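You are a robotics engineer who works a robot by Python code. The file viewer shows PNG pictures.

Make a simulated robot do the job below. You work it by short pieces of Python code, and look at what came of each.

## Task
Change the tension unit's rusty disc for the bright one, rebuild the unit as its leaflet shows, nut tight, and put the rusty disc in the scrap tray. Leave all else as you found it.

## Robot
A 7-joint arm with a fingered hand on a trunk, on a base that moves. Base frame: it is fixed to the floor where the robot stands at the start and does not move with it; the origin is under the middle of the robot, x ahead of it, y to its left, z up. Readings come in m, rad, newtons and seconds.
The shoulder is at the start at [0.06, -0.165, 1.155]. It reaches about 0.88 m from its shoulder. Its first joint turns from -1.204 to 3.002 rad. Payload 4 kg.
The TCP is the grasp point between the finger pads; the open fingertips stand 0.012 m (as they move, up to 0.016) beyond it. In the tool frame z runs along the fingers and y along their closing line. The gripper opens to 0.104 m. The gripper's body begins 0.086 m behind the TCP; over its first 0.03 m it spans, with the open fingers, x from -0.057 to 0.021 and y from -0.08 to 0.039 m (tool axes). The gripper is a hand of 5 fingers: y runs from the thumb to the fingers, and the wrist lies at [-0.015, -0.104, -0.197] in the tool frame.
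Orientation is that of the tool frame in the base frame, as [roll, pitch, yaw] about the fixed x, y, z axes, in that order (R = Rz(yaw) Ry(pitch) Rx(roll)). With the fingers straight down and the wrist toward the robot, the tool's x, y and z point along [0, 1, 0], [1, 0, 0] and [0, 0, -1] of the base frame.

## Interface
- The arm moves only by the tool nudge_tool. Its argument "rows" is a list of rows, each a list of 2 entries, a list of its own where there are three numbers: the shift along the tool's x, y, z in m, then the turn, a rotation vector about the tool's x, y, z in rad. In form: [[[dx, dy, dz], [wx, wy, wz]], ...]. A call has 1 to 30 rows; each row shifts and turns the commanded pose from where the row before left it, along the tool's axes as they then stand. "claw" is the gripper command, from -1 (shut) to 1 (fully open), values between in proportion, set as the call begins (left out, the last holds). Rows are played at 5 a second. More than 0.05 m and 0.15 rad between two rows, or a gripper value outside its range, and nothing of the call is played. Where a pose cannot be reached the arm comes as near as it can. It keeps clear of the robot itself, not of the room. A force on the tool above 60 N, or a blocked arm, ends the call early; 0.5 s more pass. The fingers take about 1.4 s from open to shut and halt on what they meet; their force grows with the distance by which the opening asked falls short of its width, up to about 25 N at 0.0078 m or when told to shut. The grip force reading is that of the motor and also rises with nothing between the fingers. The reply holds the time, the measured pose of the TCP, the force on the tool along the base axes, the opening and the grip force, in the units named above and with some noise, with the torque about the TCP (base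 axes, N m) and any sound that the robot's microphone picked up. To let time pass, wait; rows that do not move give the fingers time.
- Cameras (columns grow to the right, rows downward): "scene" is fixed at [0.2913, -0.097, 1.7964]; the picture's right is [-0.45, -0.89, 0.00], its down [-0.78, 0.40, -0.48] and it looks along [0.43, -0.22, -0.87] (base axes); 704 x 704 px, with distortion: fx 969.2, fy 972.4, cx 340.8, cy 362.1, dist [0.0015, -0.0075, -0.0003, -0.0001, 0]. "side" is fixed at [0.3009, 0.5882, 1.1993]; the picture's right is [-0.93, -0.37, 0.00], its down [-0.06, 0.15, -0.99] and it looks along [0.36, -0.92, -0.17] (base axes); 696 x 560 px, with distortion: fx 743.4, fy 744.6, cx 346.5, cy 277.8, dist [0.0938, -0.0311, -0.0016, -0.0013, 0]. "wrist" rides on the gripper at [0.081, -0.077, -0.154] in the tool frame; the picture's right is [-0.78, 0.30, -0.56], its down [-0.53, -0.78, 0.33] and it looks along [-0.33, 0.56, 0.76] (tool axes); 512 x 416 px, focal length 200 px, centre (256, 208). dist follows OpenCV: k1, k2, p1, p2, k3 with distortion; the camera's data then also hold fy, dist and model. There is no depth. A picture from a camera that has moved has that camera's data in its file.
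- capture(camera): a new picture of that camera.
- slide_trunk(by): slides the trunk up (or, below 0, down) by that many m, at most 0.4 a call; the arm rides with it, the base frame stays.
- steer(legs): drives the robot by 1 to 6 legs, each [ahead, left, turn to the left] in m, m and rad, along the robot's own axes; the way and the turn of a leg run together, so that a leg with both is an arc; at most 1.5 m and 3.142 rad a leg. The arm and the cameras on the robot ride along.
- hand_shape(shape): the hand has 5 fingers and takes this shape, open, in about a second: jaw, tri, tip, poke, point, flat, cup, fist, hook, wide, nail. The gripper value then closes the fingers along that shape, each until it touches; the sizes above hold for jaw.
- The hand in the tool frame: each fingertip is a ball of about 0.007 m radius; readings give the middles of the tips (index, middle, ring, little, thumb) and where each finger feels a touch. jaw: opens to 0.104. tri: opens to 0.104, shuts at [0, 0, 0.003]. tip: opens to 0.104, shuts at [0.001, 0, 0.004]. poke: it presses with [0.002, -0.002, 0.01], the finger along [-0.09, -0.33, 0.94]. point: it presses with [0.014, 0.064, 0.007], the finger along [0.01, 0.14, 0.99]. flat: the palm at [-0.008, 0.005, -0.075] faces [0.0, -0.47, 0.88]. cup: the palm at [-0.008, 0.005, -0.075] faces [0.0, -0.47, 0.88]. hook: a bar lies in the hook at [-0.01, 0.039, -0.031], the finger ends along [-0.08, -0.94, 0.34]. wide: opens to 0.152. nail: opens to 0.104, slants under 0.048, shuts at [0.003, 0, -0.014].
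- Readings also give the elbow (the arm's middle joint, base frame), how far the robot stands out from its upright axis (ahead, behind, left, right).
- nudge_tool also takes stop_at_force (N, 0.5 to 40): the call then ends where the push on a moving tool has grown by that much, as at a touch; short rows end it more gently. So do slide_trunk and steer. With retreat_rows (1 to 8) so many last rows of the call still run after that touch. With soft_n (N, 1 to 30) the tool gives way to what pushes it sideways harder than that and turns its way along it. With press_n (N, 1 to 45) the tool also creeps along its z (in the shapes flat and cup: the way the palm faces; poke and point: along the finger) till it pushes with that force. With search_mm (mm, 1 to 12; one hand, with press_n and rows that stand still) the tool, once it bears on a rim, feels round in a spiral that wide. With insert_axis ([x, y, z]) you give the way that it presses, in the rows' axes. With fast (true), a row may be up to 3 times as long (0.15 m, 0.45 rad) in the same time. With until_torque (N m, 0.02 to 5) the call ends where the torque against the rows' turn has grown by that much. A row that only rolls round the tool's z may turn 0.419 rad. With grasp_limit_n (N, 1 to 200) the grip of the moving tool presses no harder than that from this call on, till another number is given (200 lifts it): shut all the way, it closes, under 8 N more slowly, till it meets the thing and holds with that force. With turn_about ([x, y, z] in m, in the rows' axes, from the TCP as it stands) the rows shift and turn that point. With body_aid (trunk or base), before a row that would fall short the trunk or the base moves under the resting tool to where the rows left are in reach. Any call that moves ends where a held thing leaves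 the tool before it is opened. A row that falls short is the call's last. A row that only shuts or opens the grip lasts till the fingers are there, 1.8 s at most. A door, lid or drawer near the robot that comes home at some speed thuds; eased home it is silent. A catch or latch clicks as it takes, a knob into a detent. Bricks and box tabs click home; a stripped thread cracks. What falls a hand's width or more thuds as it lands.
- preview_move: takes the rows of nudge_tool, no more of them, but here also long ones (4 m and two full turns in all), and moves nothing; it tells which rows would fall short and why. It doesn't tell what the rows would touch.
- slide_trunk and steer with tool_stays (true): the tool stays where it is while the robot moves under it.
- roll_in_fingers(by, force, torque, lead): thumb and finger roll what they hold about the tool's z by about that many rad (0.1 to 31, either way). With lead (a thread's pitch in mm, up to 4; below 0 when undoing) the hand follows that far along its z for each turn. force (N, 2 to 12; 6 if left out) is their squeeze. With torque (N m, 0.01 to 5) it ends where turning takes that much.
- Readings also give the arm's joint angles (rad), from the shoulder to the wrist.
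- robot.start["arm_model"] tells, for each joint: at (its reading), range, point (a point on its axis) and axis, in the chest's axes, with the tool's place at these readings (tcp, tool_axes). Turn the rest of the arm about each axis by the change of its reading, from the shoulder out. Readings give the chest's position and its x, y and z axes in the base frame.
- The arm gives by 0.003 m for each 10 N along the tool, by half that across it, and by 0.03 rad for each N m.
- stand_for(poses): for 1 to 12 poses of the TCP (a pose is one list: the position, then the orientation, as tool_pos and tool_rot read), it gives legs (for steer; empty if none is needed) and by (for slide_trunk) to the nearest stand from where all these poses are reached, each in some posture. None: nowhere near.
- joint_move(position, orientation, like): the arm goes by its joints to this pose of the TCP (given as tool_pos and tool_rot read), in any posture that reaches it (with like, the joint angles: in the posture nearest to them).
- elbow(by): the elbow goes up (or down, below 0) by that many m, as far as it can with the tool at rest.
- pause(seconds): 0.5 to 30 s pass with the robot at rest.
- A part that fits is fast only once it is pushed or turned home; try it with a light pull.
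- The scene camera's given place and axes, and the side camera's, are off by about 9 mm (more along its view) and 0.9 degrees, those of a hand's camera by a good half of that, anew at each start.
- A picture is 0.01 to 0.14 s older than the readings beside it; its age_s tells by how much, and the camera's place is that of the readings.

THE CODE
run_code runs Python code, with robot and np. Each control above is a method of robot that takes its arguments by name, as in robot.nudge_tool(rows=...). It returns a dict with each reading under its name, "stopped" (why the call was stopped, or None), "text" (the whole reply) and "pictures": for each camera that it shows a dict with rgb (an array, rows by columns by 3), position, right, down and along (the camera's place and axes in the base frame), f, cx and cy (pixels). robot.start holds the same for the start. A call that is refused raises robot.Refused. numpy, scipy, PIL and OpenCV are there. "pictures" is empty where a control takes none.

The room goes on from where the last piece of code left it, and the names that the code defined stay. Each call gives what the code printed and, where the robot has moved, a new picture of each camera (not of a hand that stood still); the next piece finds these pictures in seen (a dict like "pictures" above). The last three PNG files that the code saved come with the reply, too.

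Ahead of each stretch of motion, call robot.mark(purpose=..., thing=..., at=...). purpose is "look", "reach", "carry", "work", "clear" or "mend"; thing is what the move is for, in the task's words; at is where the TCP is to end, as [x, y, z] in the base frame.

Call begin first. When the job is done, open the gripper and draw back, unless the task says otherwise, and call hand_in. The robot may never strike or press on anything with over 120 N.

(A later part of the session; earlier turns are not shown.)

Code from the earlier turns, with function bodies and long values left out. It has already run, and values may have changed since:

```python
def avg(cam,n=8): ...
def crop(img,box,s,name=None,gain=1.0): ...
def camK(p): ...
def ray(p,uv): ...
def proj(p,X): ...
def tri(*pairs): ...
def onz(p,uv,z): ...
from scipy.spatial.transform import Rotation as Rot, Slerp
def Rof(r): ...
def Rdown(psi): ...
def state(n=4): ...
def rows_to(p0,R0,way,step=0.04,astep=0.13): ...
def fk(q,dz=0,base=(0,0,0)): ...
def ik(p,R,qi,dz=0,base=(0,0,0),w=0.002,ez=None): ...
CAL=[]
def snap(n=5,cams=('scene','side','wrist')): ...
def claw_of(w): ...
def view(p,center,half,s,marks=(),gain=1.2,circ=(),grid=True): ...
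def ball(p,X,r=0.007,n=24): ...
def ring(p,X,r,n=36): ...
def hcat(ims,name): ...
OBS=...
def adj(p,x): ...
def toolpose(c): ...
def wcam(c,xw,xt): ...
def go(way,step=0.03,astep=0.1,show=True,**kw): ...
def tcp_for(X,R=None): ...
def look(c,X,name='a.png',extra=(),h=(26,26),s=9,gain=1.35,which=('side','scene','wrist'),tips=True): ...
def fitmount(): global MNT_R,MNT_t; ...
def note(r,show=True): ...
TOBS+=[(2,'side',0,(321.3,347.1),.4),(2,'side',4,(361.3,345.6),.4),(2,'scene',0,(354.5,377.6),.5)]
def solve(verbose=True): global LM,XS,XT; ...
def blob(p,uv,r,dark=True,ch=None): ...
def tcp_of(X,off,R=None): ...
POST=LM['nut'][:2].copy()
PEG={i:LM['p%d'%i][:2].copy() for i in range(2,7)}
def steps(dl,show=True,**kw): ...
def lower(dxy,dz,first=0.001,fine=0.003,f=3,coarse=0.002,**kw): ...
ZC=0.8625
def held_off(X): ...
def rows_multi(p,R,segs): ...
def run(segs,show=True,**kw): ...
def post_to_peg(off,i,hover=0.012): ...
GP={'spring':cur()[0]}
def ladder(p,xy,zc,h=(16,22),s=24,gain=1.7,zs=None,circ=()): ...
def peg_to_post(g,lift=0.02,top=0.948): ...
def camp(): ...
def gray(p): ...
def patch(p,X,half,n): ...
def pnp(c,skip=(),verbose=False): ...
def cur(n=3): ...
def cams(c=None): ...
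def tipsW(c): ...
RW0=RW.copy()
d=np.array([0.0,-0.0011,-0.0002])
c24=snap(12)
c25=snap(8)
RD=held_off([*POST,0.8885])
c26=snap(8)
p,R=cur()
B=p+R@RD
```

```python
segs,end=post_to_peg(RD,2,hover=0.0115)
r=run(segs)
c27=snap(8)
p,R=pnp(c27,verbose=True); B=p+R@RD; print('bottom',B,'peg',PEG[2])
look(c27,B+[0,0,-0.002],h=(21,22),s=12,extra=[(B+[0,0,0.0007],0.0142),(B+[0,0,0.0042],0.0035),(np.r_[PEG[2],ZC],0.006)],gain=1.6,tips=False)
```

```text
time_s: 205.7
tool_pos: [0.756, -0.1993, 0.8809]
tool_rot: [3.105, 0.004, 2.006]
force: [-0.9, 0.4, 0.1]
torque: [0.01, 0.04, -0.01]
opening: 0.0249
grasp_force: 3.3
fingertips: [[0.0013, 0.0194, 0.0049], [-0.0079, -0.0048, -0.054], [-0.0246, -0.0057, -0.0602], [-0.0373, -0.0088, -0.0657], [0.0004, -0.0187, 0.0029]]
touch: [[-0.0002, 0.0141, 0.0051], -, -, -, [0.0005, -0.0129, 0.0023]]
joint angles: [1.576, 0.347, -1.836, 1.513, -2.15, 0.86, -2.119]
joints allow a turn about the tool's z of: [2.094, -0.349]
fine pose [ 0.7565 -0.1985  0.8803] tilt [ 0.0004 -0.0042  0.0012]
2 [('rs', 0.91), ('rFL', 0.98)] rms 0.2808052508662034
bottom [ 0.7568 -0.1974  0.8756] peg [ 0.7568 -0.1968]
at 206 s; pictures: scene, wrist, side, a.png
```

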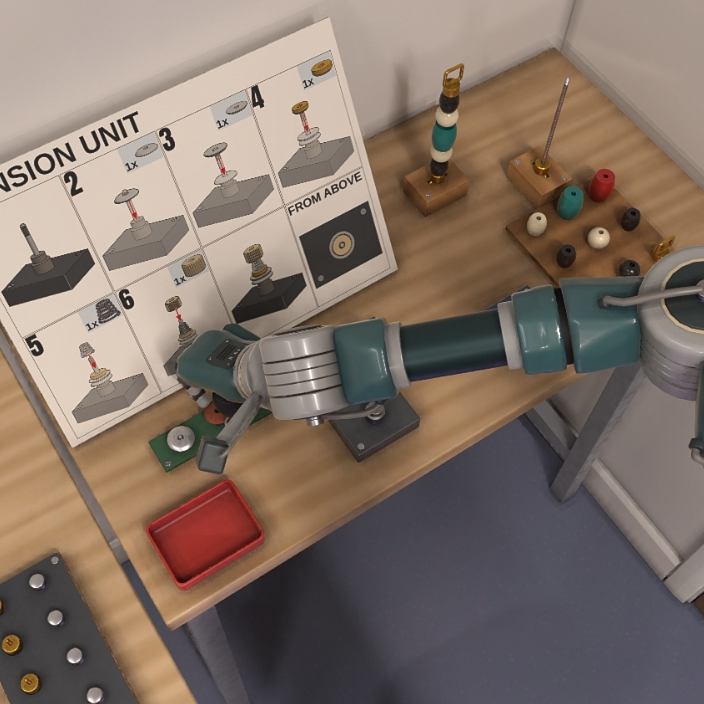

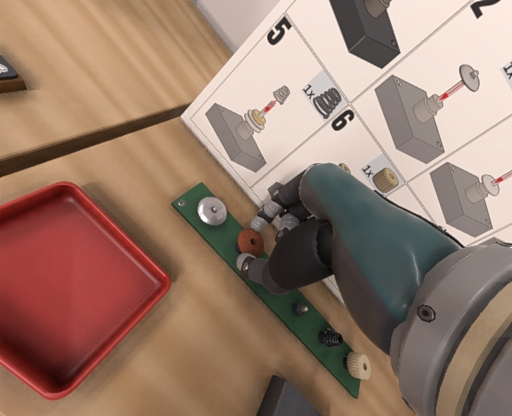

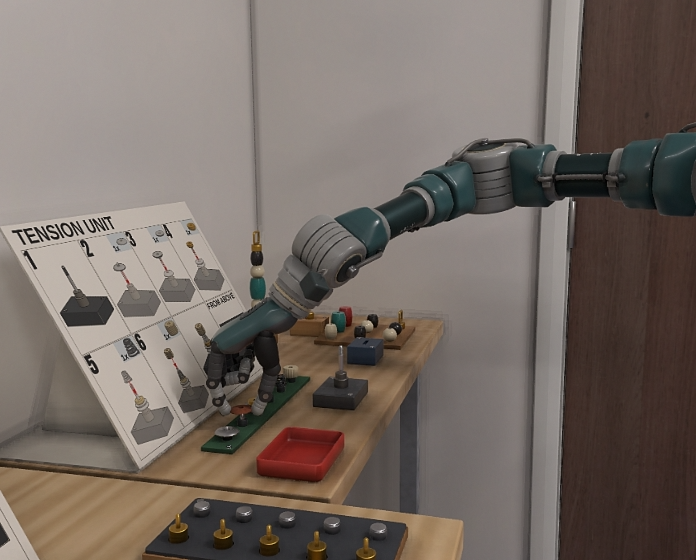

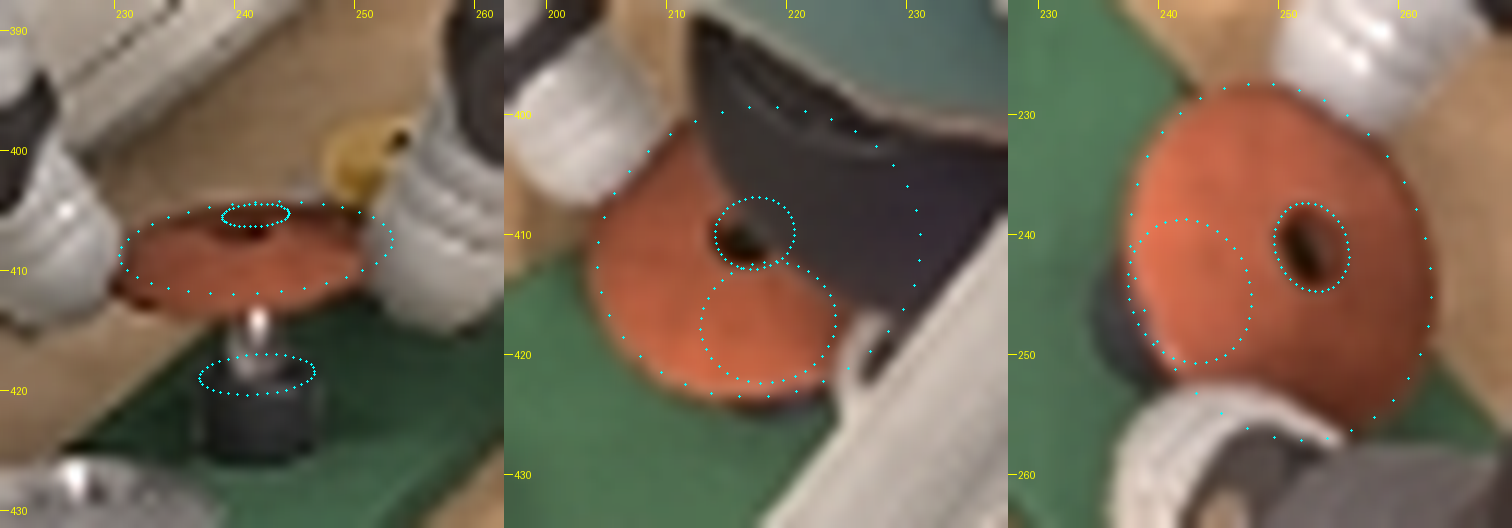

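```python
Cc=cams(c27)
H,e=tri((Cc['side'],(240.9,406.3)),(Cc['scene'],(216.9,410.2))); print(H,e,PEG[2])
print(onz(Cc['wrist'],(252.7,241.3),H[2]))
w=Cc['wrist']; names=list(LM); uv=proj(w,[LM[n] for n in names])
view(w,(270,290),(110,115),5,uv,gain=1.2).save('a.png')
view(w,(205,210),(40,35),14,uv,gain=1.1,circ=[ring(w,[*PEG[1],0.8632],0.0142)]).save('b.png')
```

```text
[ 0.7575 -0.1968  0.8787] [0.0002347300454433179, 0.00023473004544331385] [ 0.7568 -0.1968]
[ 0.7573 -0.1977  0.8787]
at 206 s; pictures: a.png, b.png
```

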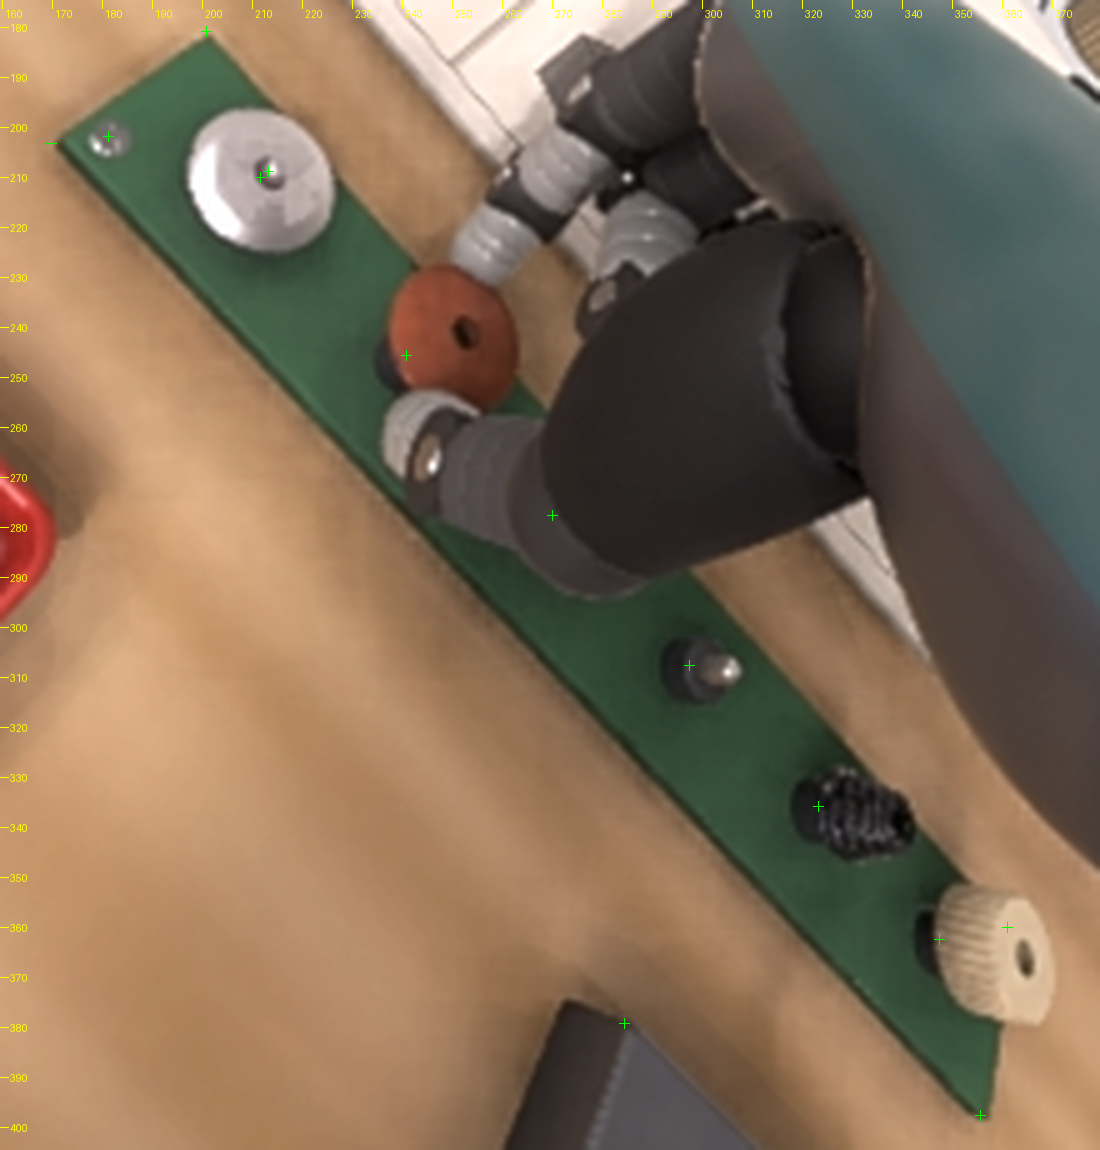

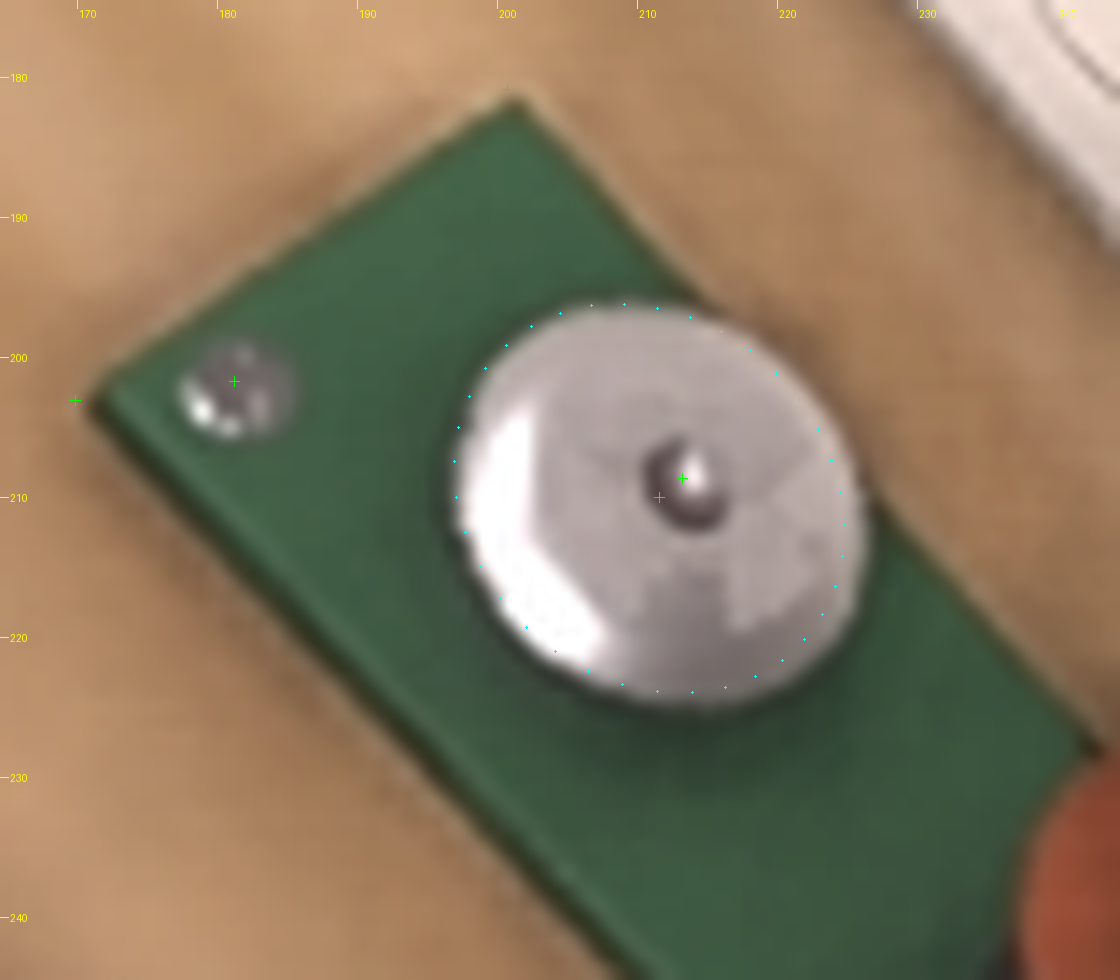

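```python
def idx(c): return [i for i,x in enumerate(CAL) if x is c][0]
r=lower([-0.0004,0.0],0.0118,first=0.001,f=1.5,coarse=0.002)
c28=snap(8)
i27=idx(c27)
OBS[i27]={'rFL':(201.4,181.3),'rs':(181.5,202.2),'dh':(213.5,209.1),'dc':(211.9,210.6),'rNLb':(170.6,203.2),'p4':(297.9,308.3),'rNR':(357.1,398.1),'bA':(285.5,379.5)}
OBS['scene']['bs2']=(387.2,385.3)
solve(False); print(XT)
print({k:LM[k] for k in ('nut','dc','dh','p2','p3','p5','p6')})
REFS={i:wcam(CAL[i],XS['wrist'],XT[i])[0] for i in (2,6,i27)}
FEAT=['rs','rFL','dh','p2','p3','p4','bs','bs2','bA','bB','bC','un','uf','us','rNR','rNLb']
POST=LM['nut'][:2].copy(); PEG={i:LM['p%d'%i][:2].copy() for i in range(2,7)}; PEG[1]=2*PEG[2]-PEG[3]
p,R=pnp(c28,verbose=True); print(p)
B=np.r_[PEG[2],ZC]
look(c28,B+[0,0,0.002],h=(21,22),s=12,extra=[(B+[0,0,0.0007],0.0142),(B+[0,0,0.0042],0.0035)],gain=1.6,tips=False)
```

```text
time_s: 207.9
tool_pos: [0.7549, -0.1984, 0.8689]
tool_rot: [3.104, 0.002, 2.007]
force: [-0.9, 0.1, 1.1]
mean force: [0.04, -0.37, 1.3]
torque: [-0.03, -0.01, -0.01]
opening: 0.0252
grasp_force: 3.2
fingertips: [[0.0013, 0.0194, 0.0049], [-0.0079, -0.0048, -0.054], [-0.0246, -0.0057, -0.0602], [-0.0373, -0.0088, -0.0657], [0.0004, -0.0187, 0.0029]]
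touch: [[-0.0007, 0.0142, 0.0036], -, -, -, [-0.0001, -0.0157, 0.006]]
joint angles: [1.555, 0.344, -1.843, 1.506, -2.173, 0.848, -2.107]
joints allow a turn about the tool's z of: [2.094, -0.349]
fine pose [ 0.7556 -0.1984  0.8687] tilt [-0.0014 -0.006   0.0004]
{0: array([ 0.0003, -0.0005, -0.    , -0.0005, -0.0003, -0.0008]), 1: array([-0.0006, -0.0001,  0.0001,  0.    ,  0.0005,  0.0005]), 2: array([-0.0006, -0.0003,  0.0001, -0.0002, -0.0003, -0.0001]), 6: array([ 0.0007,  0.0004, -0.0006, -0.0001, -0.0001,  0.0007]), 29: array([ 0.0001,  0.0004,  0.0003,  0.0008, -0.    , -0.0006])}
{'nut': array([ 0.6818, -0.3452,  0.9326]), 'dc': array([ 0.7514, -0.1514,  0.8632]), 'dh': array([ 0.7515, -0.1514,  0.8667]), 'p2': array([ 0.7566, -0.197 ,  0.8587]), 'p3': array([ 0.7618, -0.2429,  0.8587]), 'p5': array([ 0.772 , -0.3346,  0.8586]), 'p6': array([ 0.7772, -0.3805,  0.8586])}
29 [('rs', 0.95), ('rFL', 0.99), ('dh', 0.94), ('p4', 0.96), ('bA', 0.98), ('rNLb', 0.96)] rms 0.1378450876822452
[ 0.7553 -0.1981  0.8682]
at 208 s; pictures: scene, wrist, side, a.png
```

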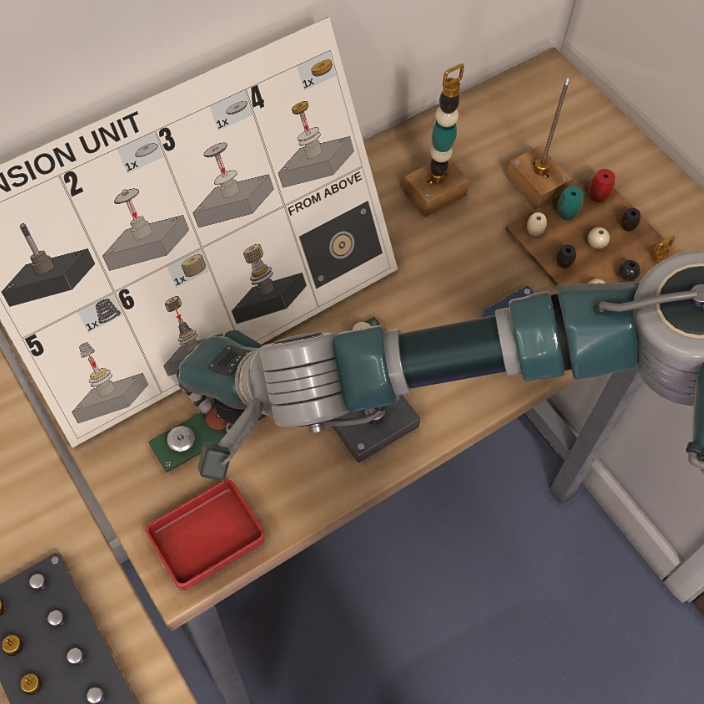

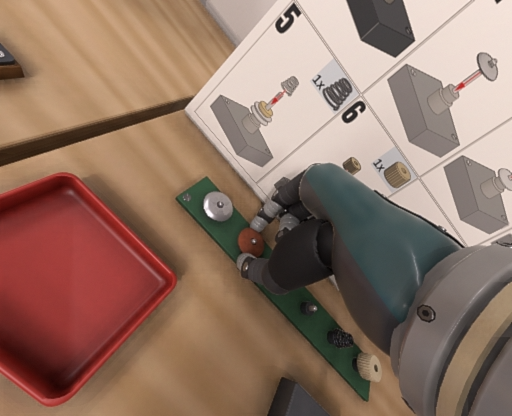

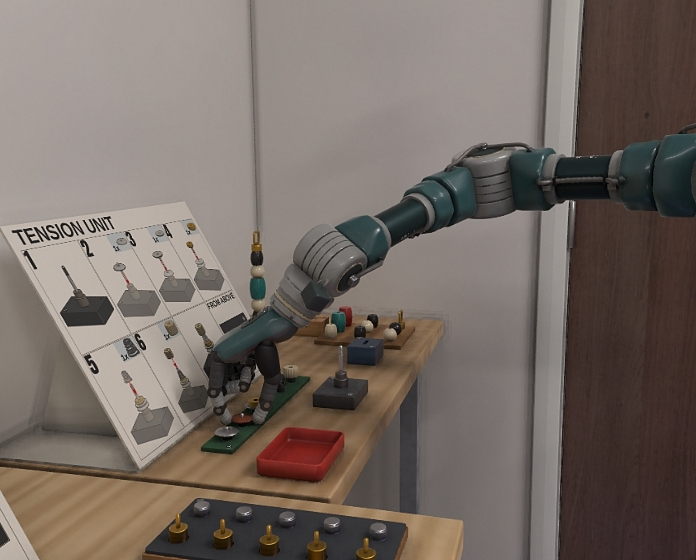

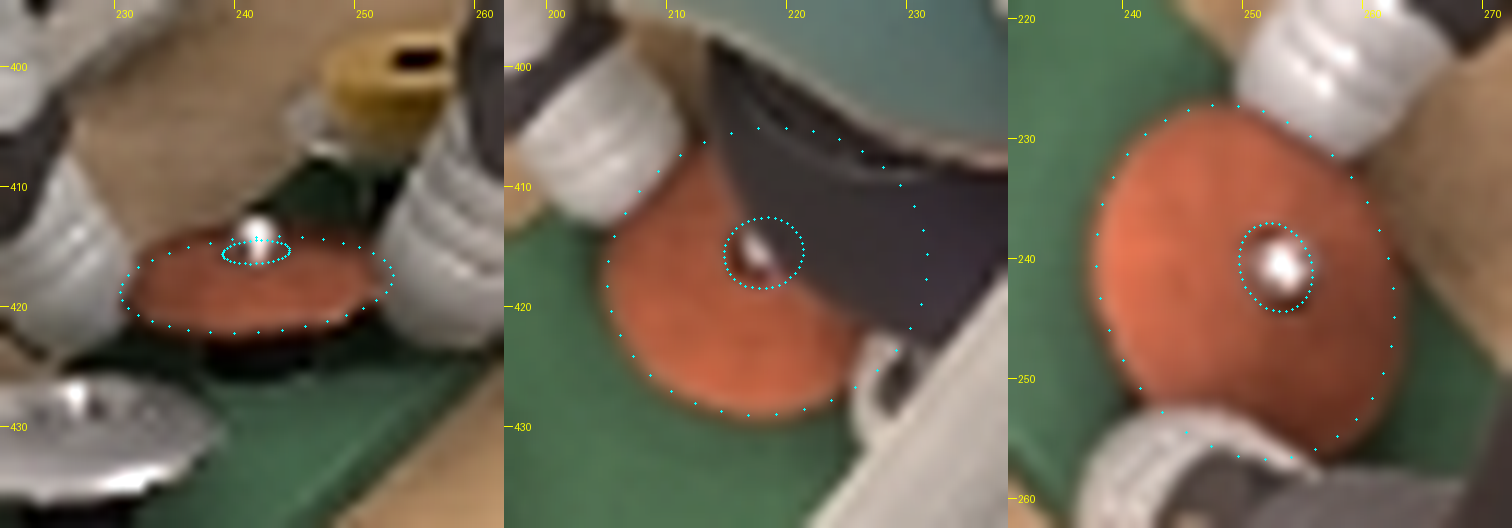

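```python
c28=snap(12)
look(c28,B+[0,0,0.002],h=(28,18),s=22,extra=[(B+[0,0,0.0007],0.0142)],gain=1.7,which=('side',))
look(c27,B+[0,0,0.012],'b.png',h=(28,18),s=22,gain=1.7,which=('side',))
look(c25,np.r_[POST,0.89],'c.png',h=(28,18),s=22,gain=1.7,which=('side',))
print(tipsW(c28)[[0,4]])
```

```text
[[ 0.7725 -0.1887  0.8641]
 [ 0.7383 -0.2056  0.8647]]
at 208 s; pictures: a.png, b.png, c.png
```

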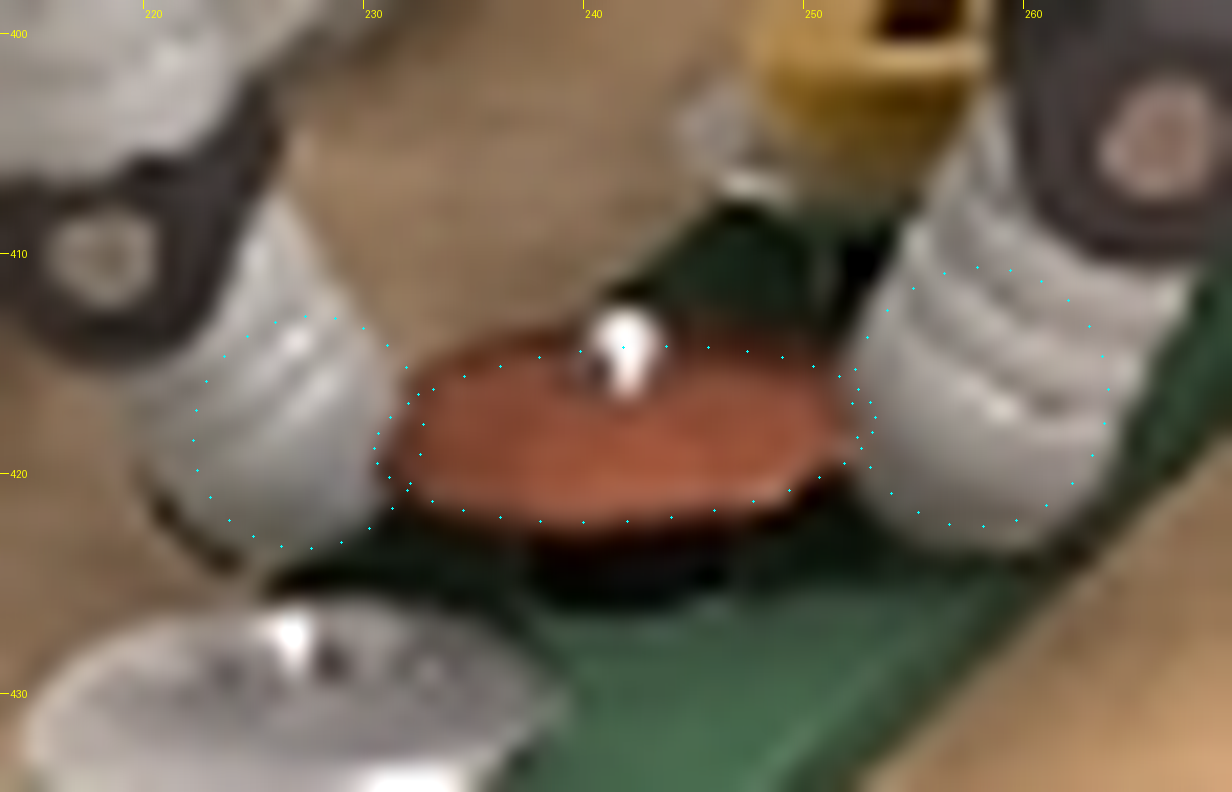

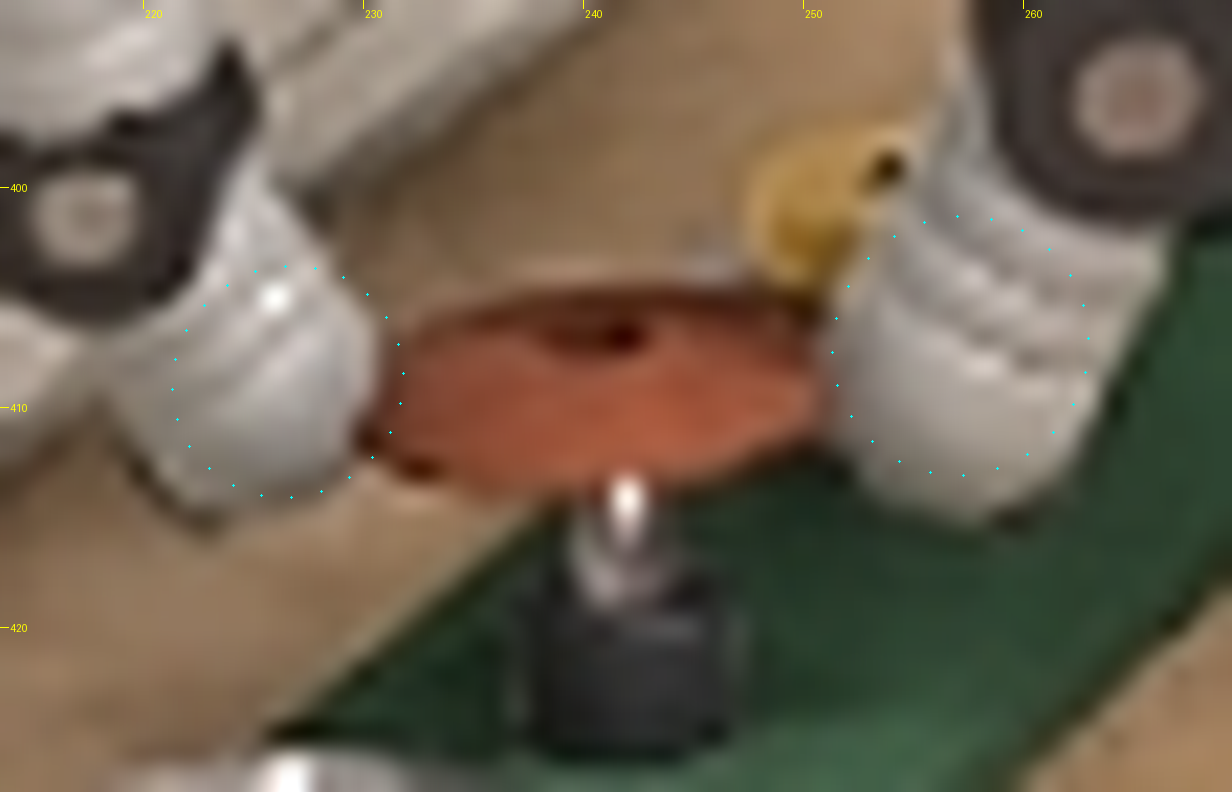

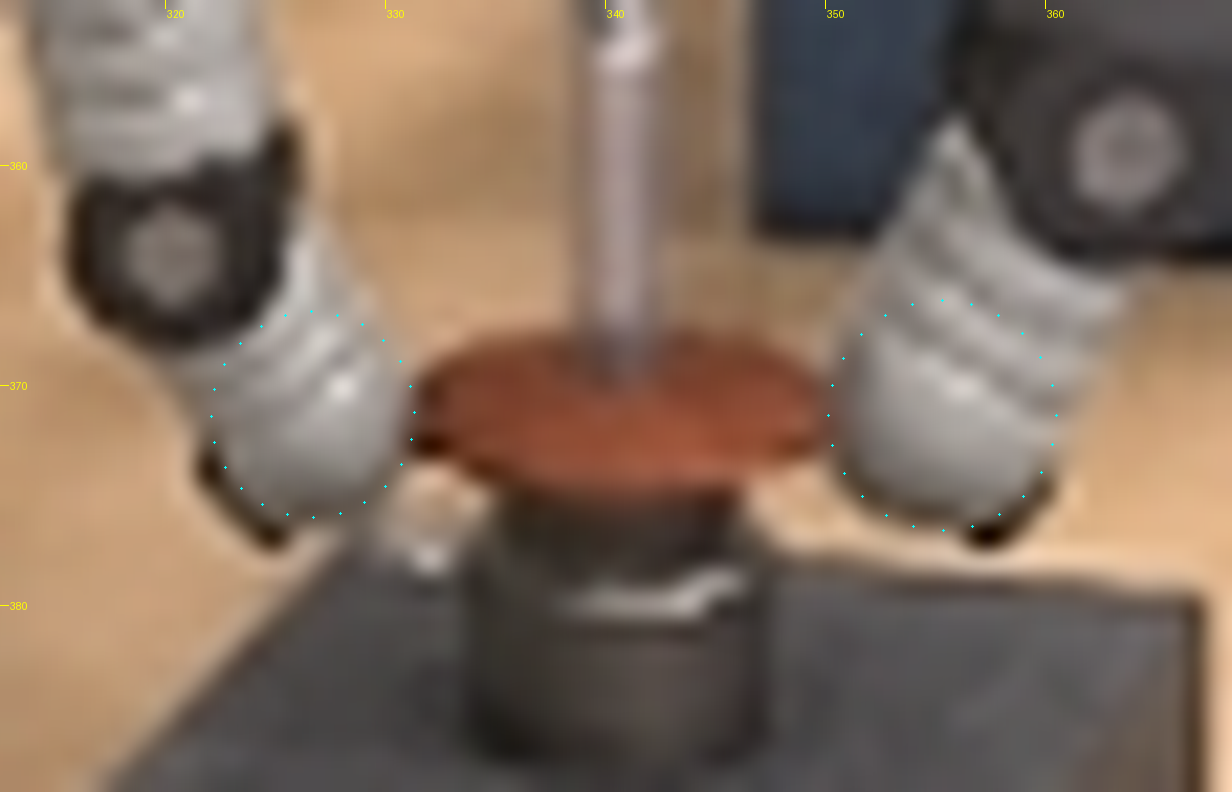

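```python
TOBS+=[(i27,'side',0,(225.3,410.3),.4),(i27,'side',4,(256.8,408.9),.4)]
i25=idx(c25); 
src_sig=np.array([.0009]*3+[.001]*3)
solve(False); print(XT)
print({k:LM[k] for k in ('nut','dc','dh','p2','p3','p5','p6')})
REFS={i:wcam(CAL[i],XS['wrist'],XT[i])[0] for i in (2,6,i27)}
POST=LM['nut'][:2].copy(); PEG={i:LM['p%d'%i][:2].copy() for i in range(2,7)}; PEG[1]=2*PEG[2]-PEG[3]
for c in (c25,c27,c28): print(pnp(c,verbose=True)[0],c['p'])
B=np.r_[PEG[2],ZC]
look(c28,B+[0,0,0.002],h=(28,18),s=22,extra=[(B+[0,0,0.0007],0.0142)],gain=1.7,which=('side',))
look(c25,np.r_[POST,0.89],'c.png',h=(28,18),s=22,extra=[([*POST,0.8892],0.0142)],gain=1.7,which=('side',))
```

```text
{0: array([ 0.0005, -0.0014, -0.    , -0.0003, -0.0002, -0.0006]), 1: array([-0.0007, -0.0001,  0.0003, -0.    ,  0.0004,  0.0005]), 2: array([-0.0007, -0.0002,  0.0003, -0.0002, -0.0004, -0.0002]), 6: array([ 0.0008,  0.0007, -0.0008,  0.0001,  0.    ,  0.0011]), 29: array([-0.    ,  0.0007,  0.0001,  0.0004, -0.    , -0.0009])}
{'nut': array([ 0.6815, -0.3452,  0.9331]), 'dc': array([ 0.7505, -0.151 ,  0.864 ]), 'dh': array([ 0.7507, -0.151 ,  0.8675]), 'p2': array([ 0.7559, -0.1966,  0.8594]), 'p3': array([ 0.7611, -0.2425,  0.8594]), 'p5': array([ 0.7715, -0.3343,  0.8593]), 'p6': array([ 0.7767, -0.3802,  0.8593])}
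2 [('rs', 0.95), ('rFL', 0.99), ('dh', 0.92), ('p2', 0.93), ('p4', 0.92), ('bs', 0.94), ('bA', 0.99), ('bB', 0.88), ('bC', 0.98), ('un', 0.97), ('uf', 0.86), ('us', 0.99), ('rNLb', 0.98)] rms 0.22806950725880434
[ 0.6813 -0.3463  0.8933] [ 0.6806 -0.346   0.8943]
29 [('rs', 1.0), ('rFL', 1.0), ('dh', 1.0), ('p2', 1.0), ('p3', 1.0), ('p4', 1.0), ('bA', 1.0), ('rNLb', 1.0)] rms 0.03169493271984385
[ 0.7562 -0.1978  0.8795] [ 0.756  -0.1993  0.8809]
29 [('rs', 0.95), ('rFL', 0.99), ('dh', 0.94), ('p4', 0.96), ('bA', 0.98), ('rNLb', 0.96)] rms 0.13655851614890366
[ 0.7551 -0.1978  0.8681] [ 0.7549 -0.1984  0.8689]
at 208 s; pictures: a.png, c.png
```

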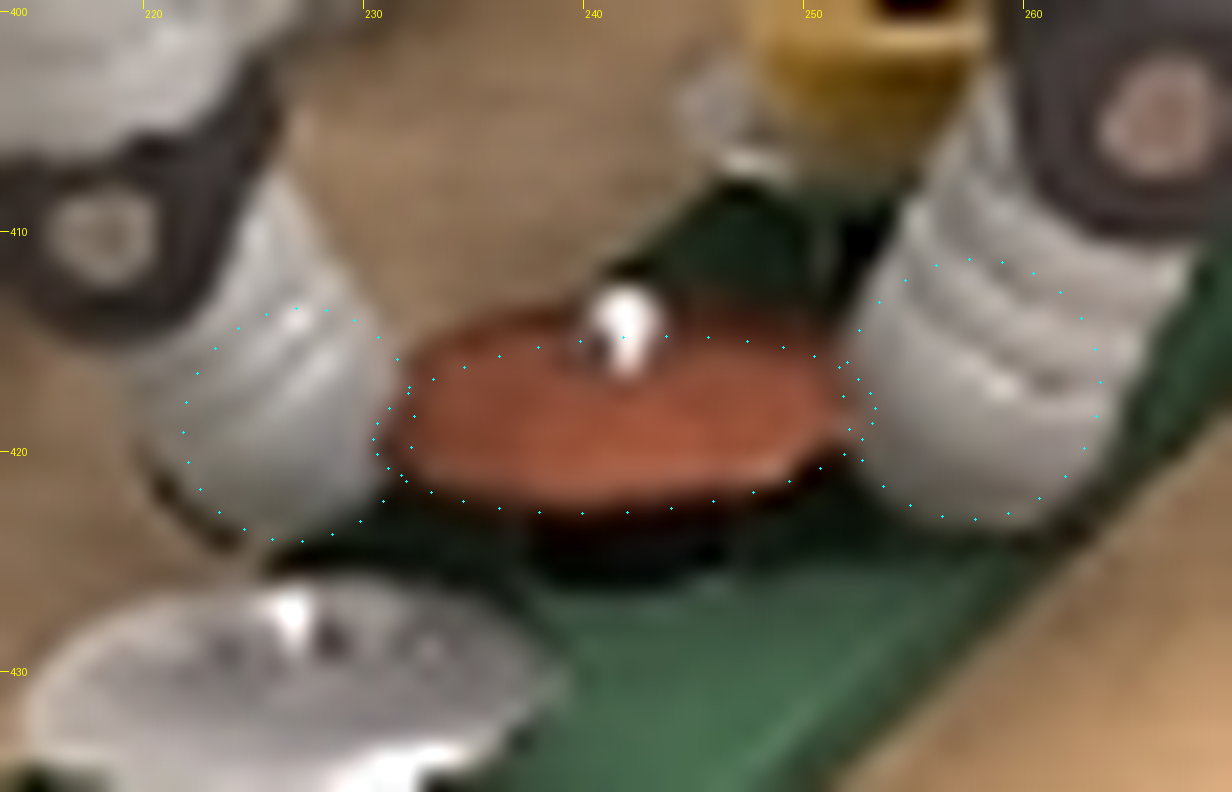

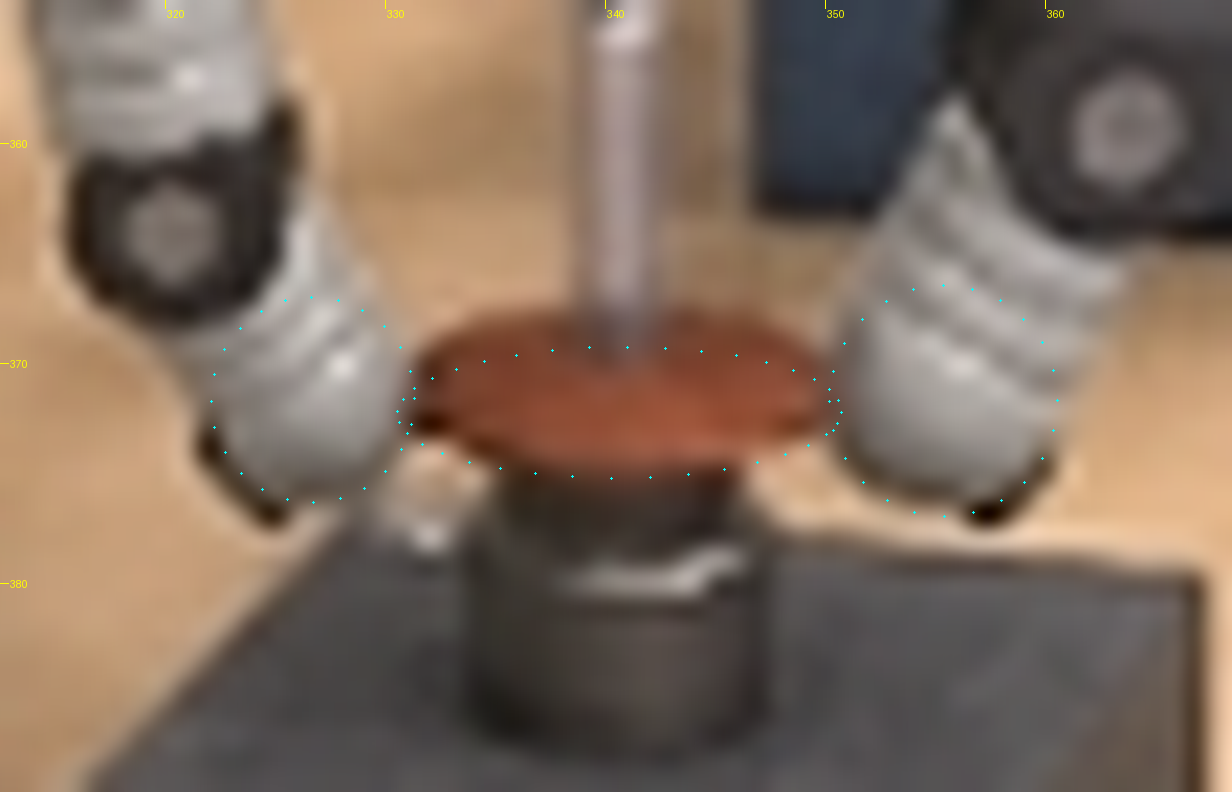

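```python
ZC=0.8632; ZPOST=0.9285
GP['rusty_peg']=c28['pfit'].copy()
robot.mark(purpose='clear',thing='the rusty disc',at=(cur()[0]+[0,0,0.015]).tolist())
r=steps([[0,0,0]],claw=claw_of(0.039),show=False); print(r['opening'],r['force'])
RW=RW0@Rot.from_rotvec([-0.026,0,0]).as_matrix()
GOFF=np.array([0.0010,0.0005,0.0045])
BD=np.r_[LM['dc'][:2],0.864]
g=tcp_for(BD); print(g)
robot.mark(purpose='reach',thing="the bright disc",at=g.tolist())
p,R=cur()
r=run([(p+[0,0.002,0.012],0.008),((p+g)/2+[0,0,0.018],0.015),(g+[0,-0.002,0.012],0.015),(g+[0,0,0.004],0.006),(g+[0,0,0.0005],0.002)])
c29=snap(12)
p,R=pnp(c29,verbose=True); print(p,'rim centre in tool',R.T@(BD-p))
look(c29,BD+[0,0,0.002],h=(28,18),s=22,extra=[(BD,0.0142)],gain=1.5,which=('side',))
look(c29,BD,'b.png',h=(28,28),s=12,extra=[(BD,0.0142)],gain=1.3,which=('scene','wrist'))
```

```text
0.0381 [0.6, -0.1, -0.4]
[ 0.7504 -0.1522  0.8685]
time_s: 211.9
tool_pos: [0.7516, -0.1519, 0.8697]
tool_rot: [3.109, -0.005, 2.007]
force: [-0.2, 0.3, 0.4]
torque: [0.01, 0.01, 0.0]
opening: 0.0381
grasp_force: 0.0
fingertips: [[0.0005, 0.0261, 0.0034], [-0.0076, -0.004, -0.0468], [-0.0254, -0.0079, -0.0544], [-0.0364, -0.0078, -0.0616], [0.0002, -0.0272, 0.0034]]
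joint angles: [1.546, 0.229, -1.827, 1.433, -2.164, 0.878, -2.075]
joints allow a turn about the tool's z of: [1.745, -0.524]
fine pose [ 0.7512 -0.1518  0.8693] tilt [-0.006   0.005   0.0025]
29 [('rFL', 0.99), ('rNLb', 0.93)] rms 0.23131482227421513
[ 0.7512 -0.1518  0.8693] rim centre in tool [ 0.001  -0.0005  0.0053]
at 212 s; pictures: scene, wrist, side, a.png, b.png
```

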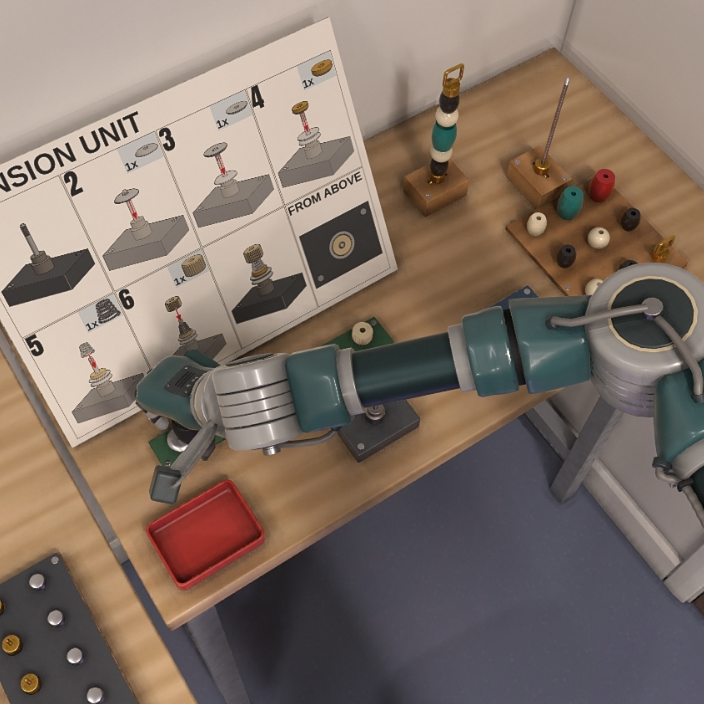

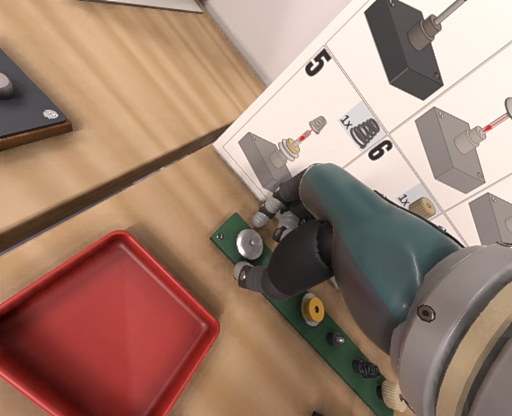

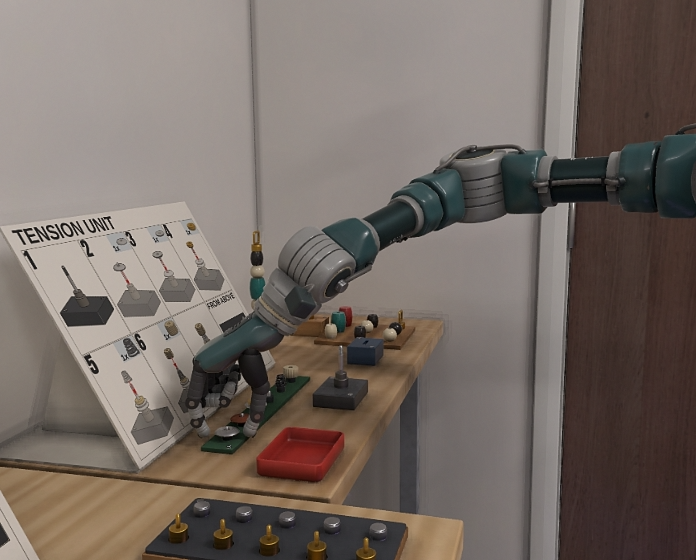

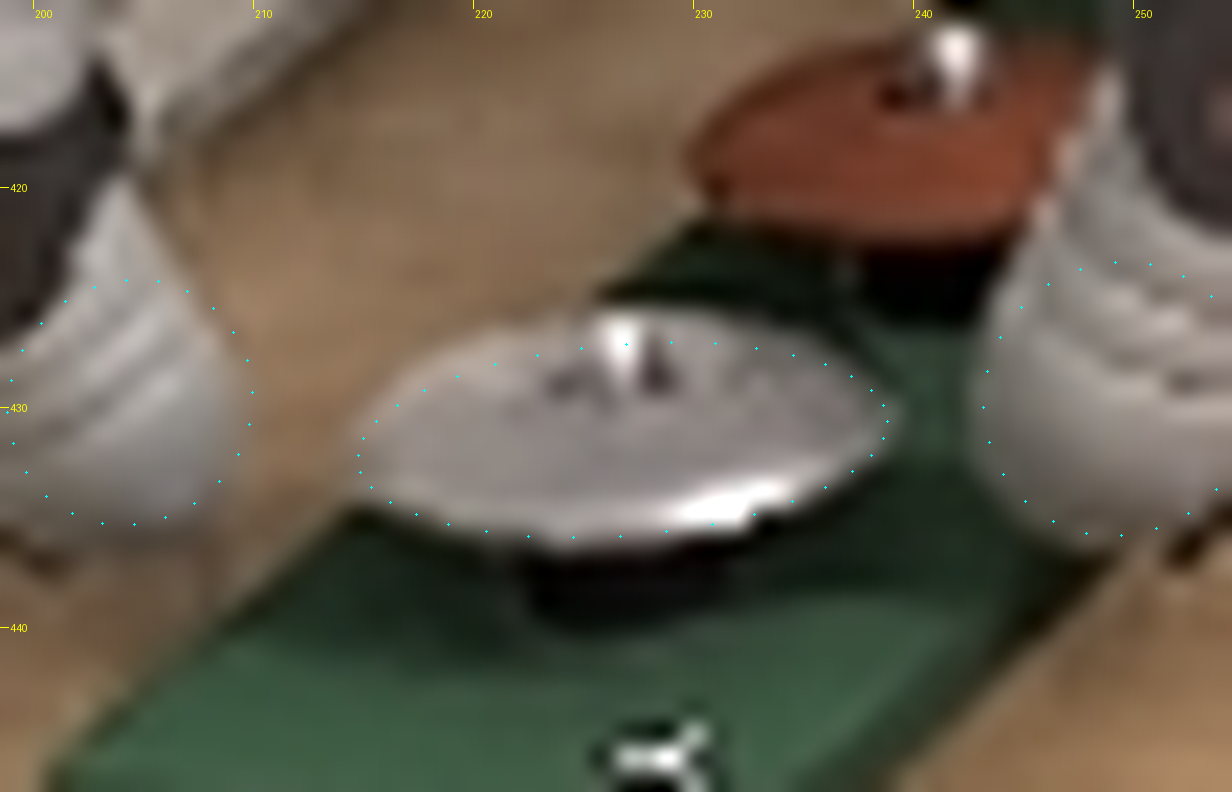

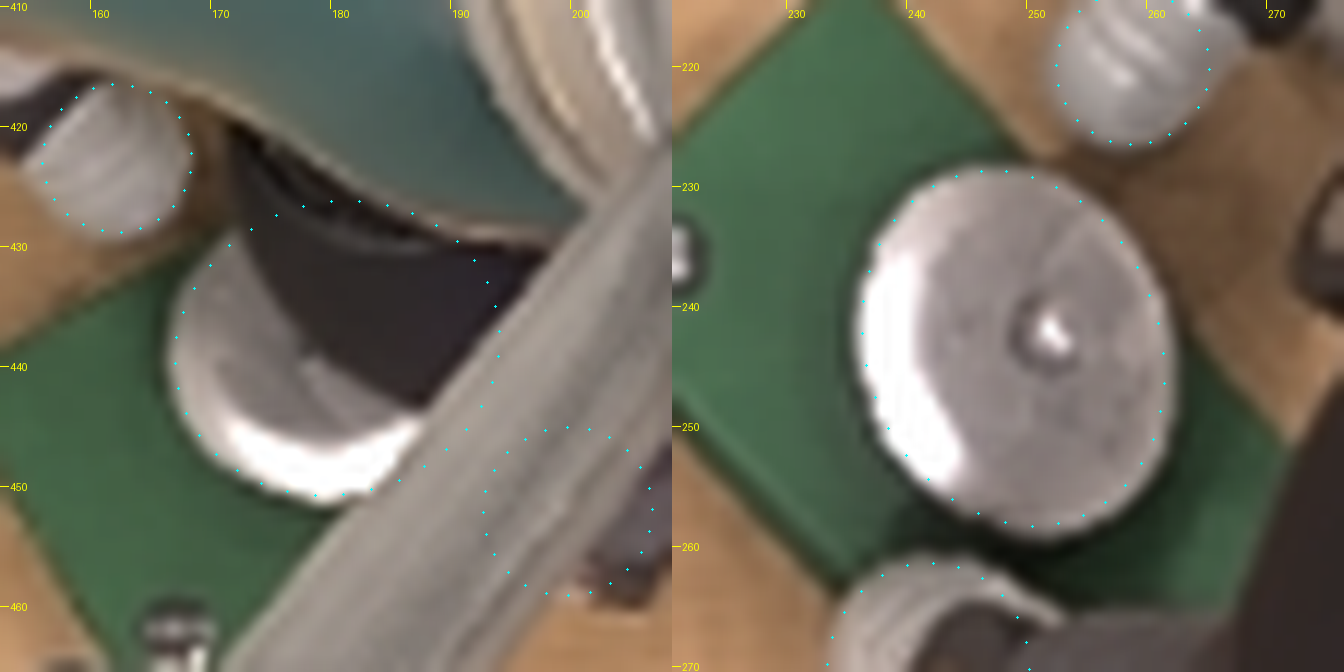

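```python
r=note(robot.nudge_tool(rows=[[[0.0001,-0.0009,0.0006],[0.009,0,0]]],claw=claw_of(0.035)),False)
c30=snap(12)
p,R=pnp(c30,verbose=True); print(p,'rim centre in tool',R.T@(BD-p),r['opening'],r['fingertips'],r.get('touch'))
look(c30,BD+[0,0,0.002],h=(28,18),s=22,extra=[(BD,0.0142)],gain=1.5,which=('side',))
```

```text
29 [('rFL', 0.99), ('p4', 0.94), ('rNLb', 0.95)] rms 0.1950999631718404
[ 0.75   -0.1518  0.8676] rim centre in tool [0.0004 0.0007 0.0036] 0.0347 [[-0.0001, 0.0249, 0.0045], [-0.0086, -0.0035, -0.0459], [-0.0254, -0.0079, -0.0544], [-0.0364, -0.0078, -0.0616], [-0.0004, -0.0254, 0.0024]] None
at 213 s; pictures: scene, wrist, side, a.png
```

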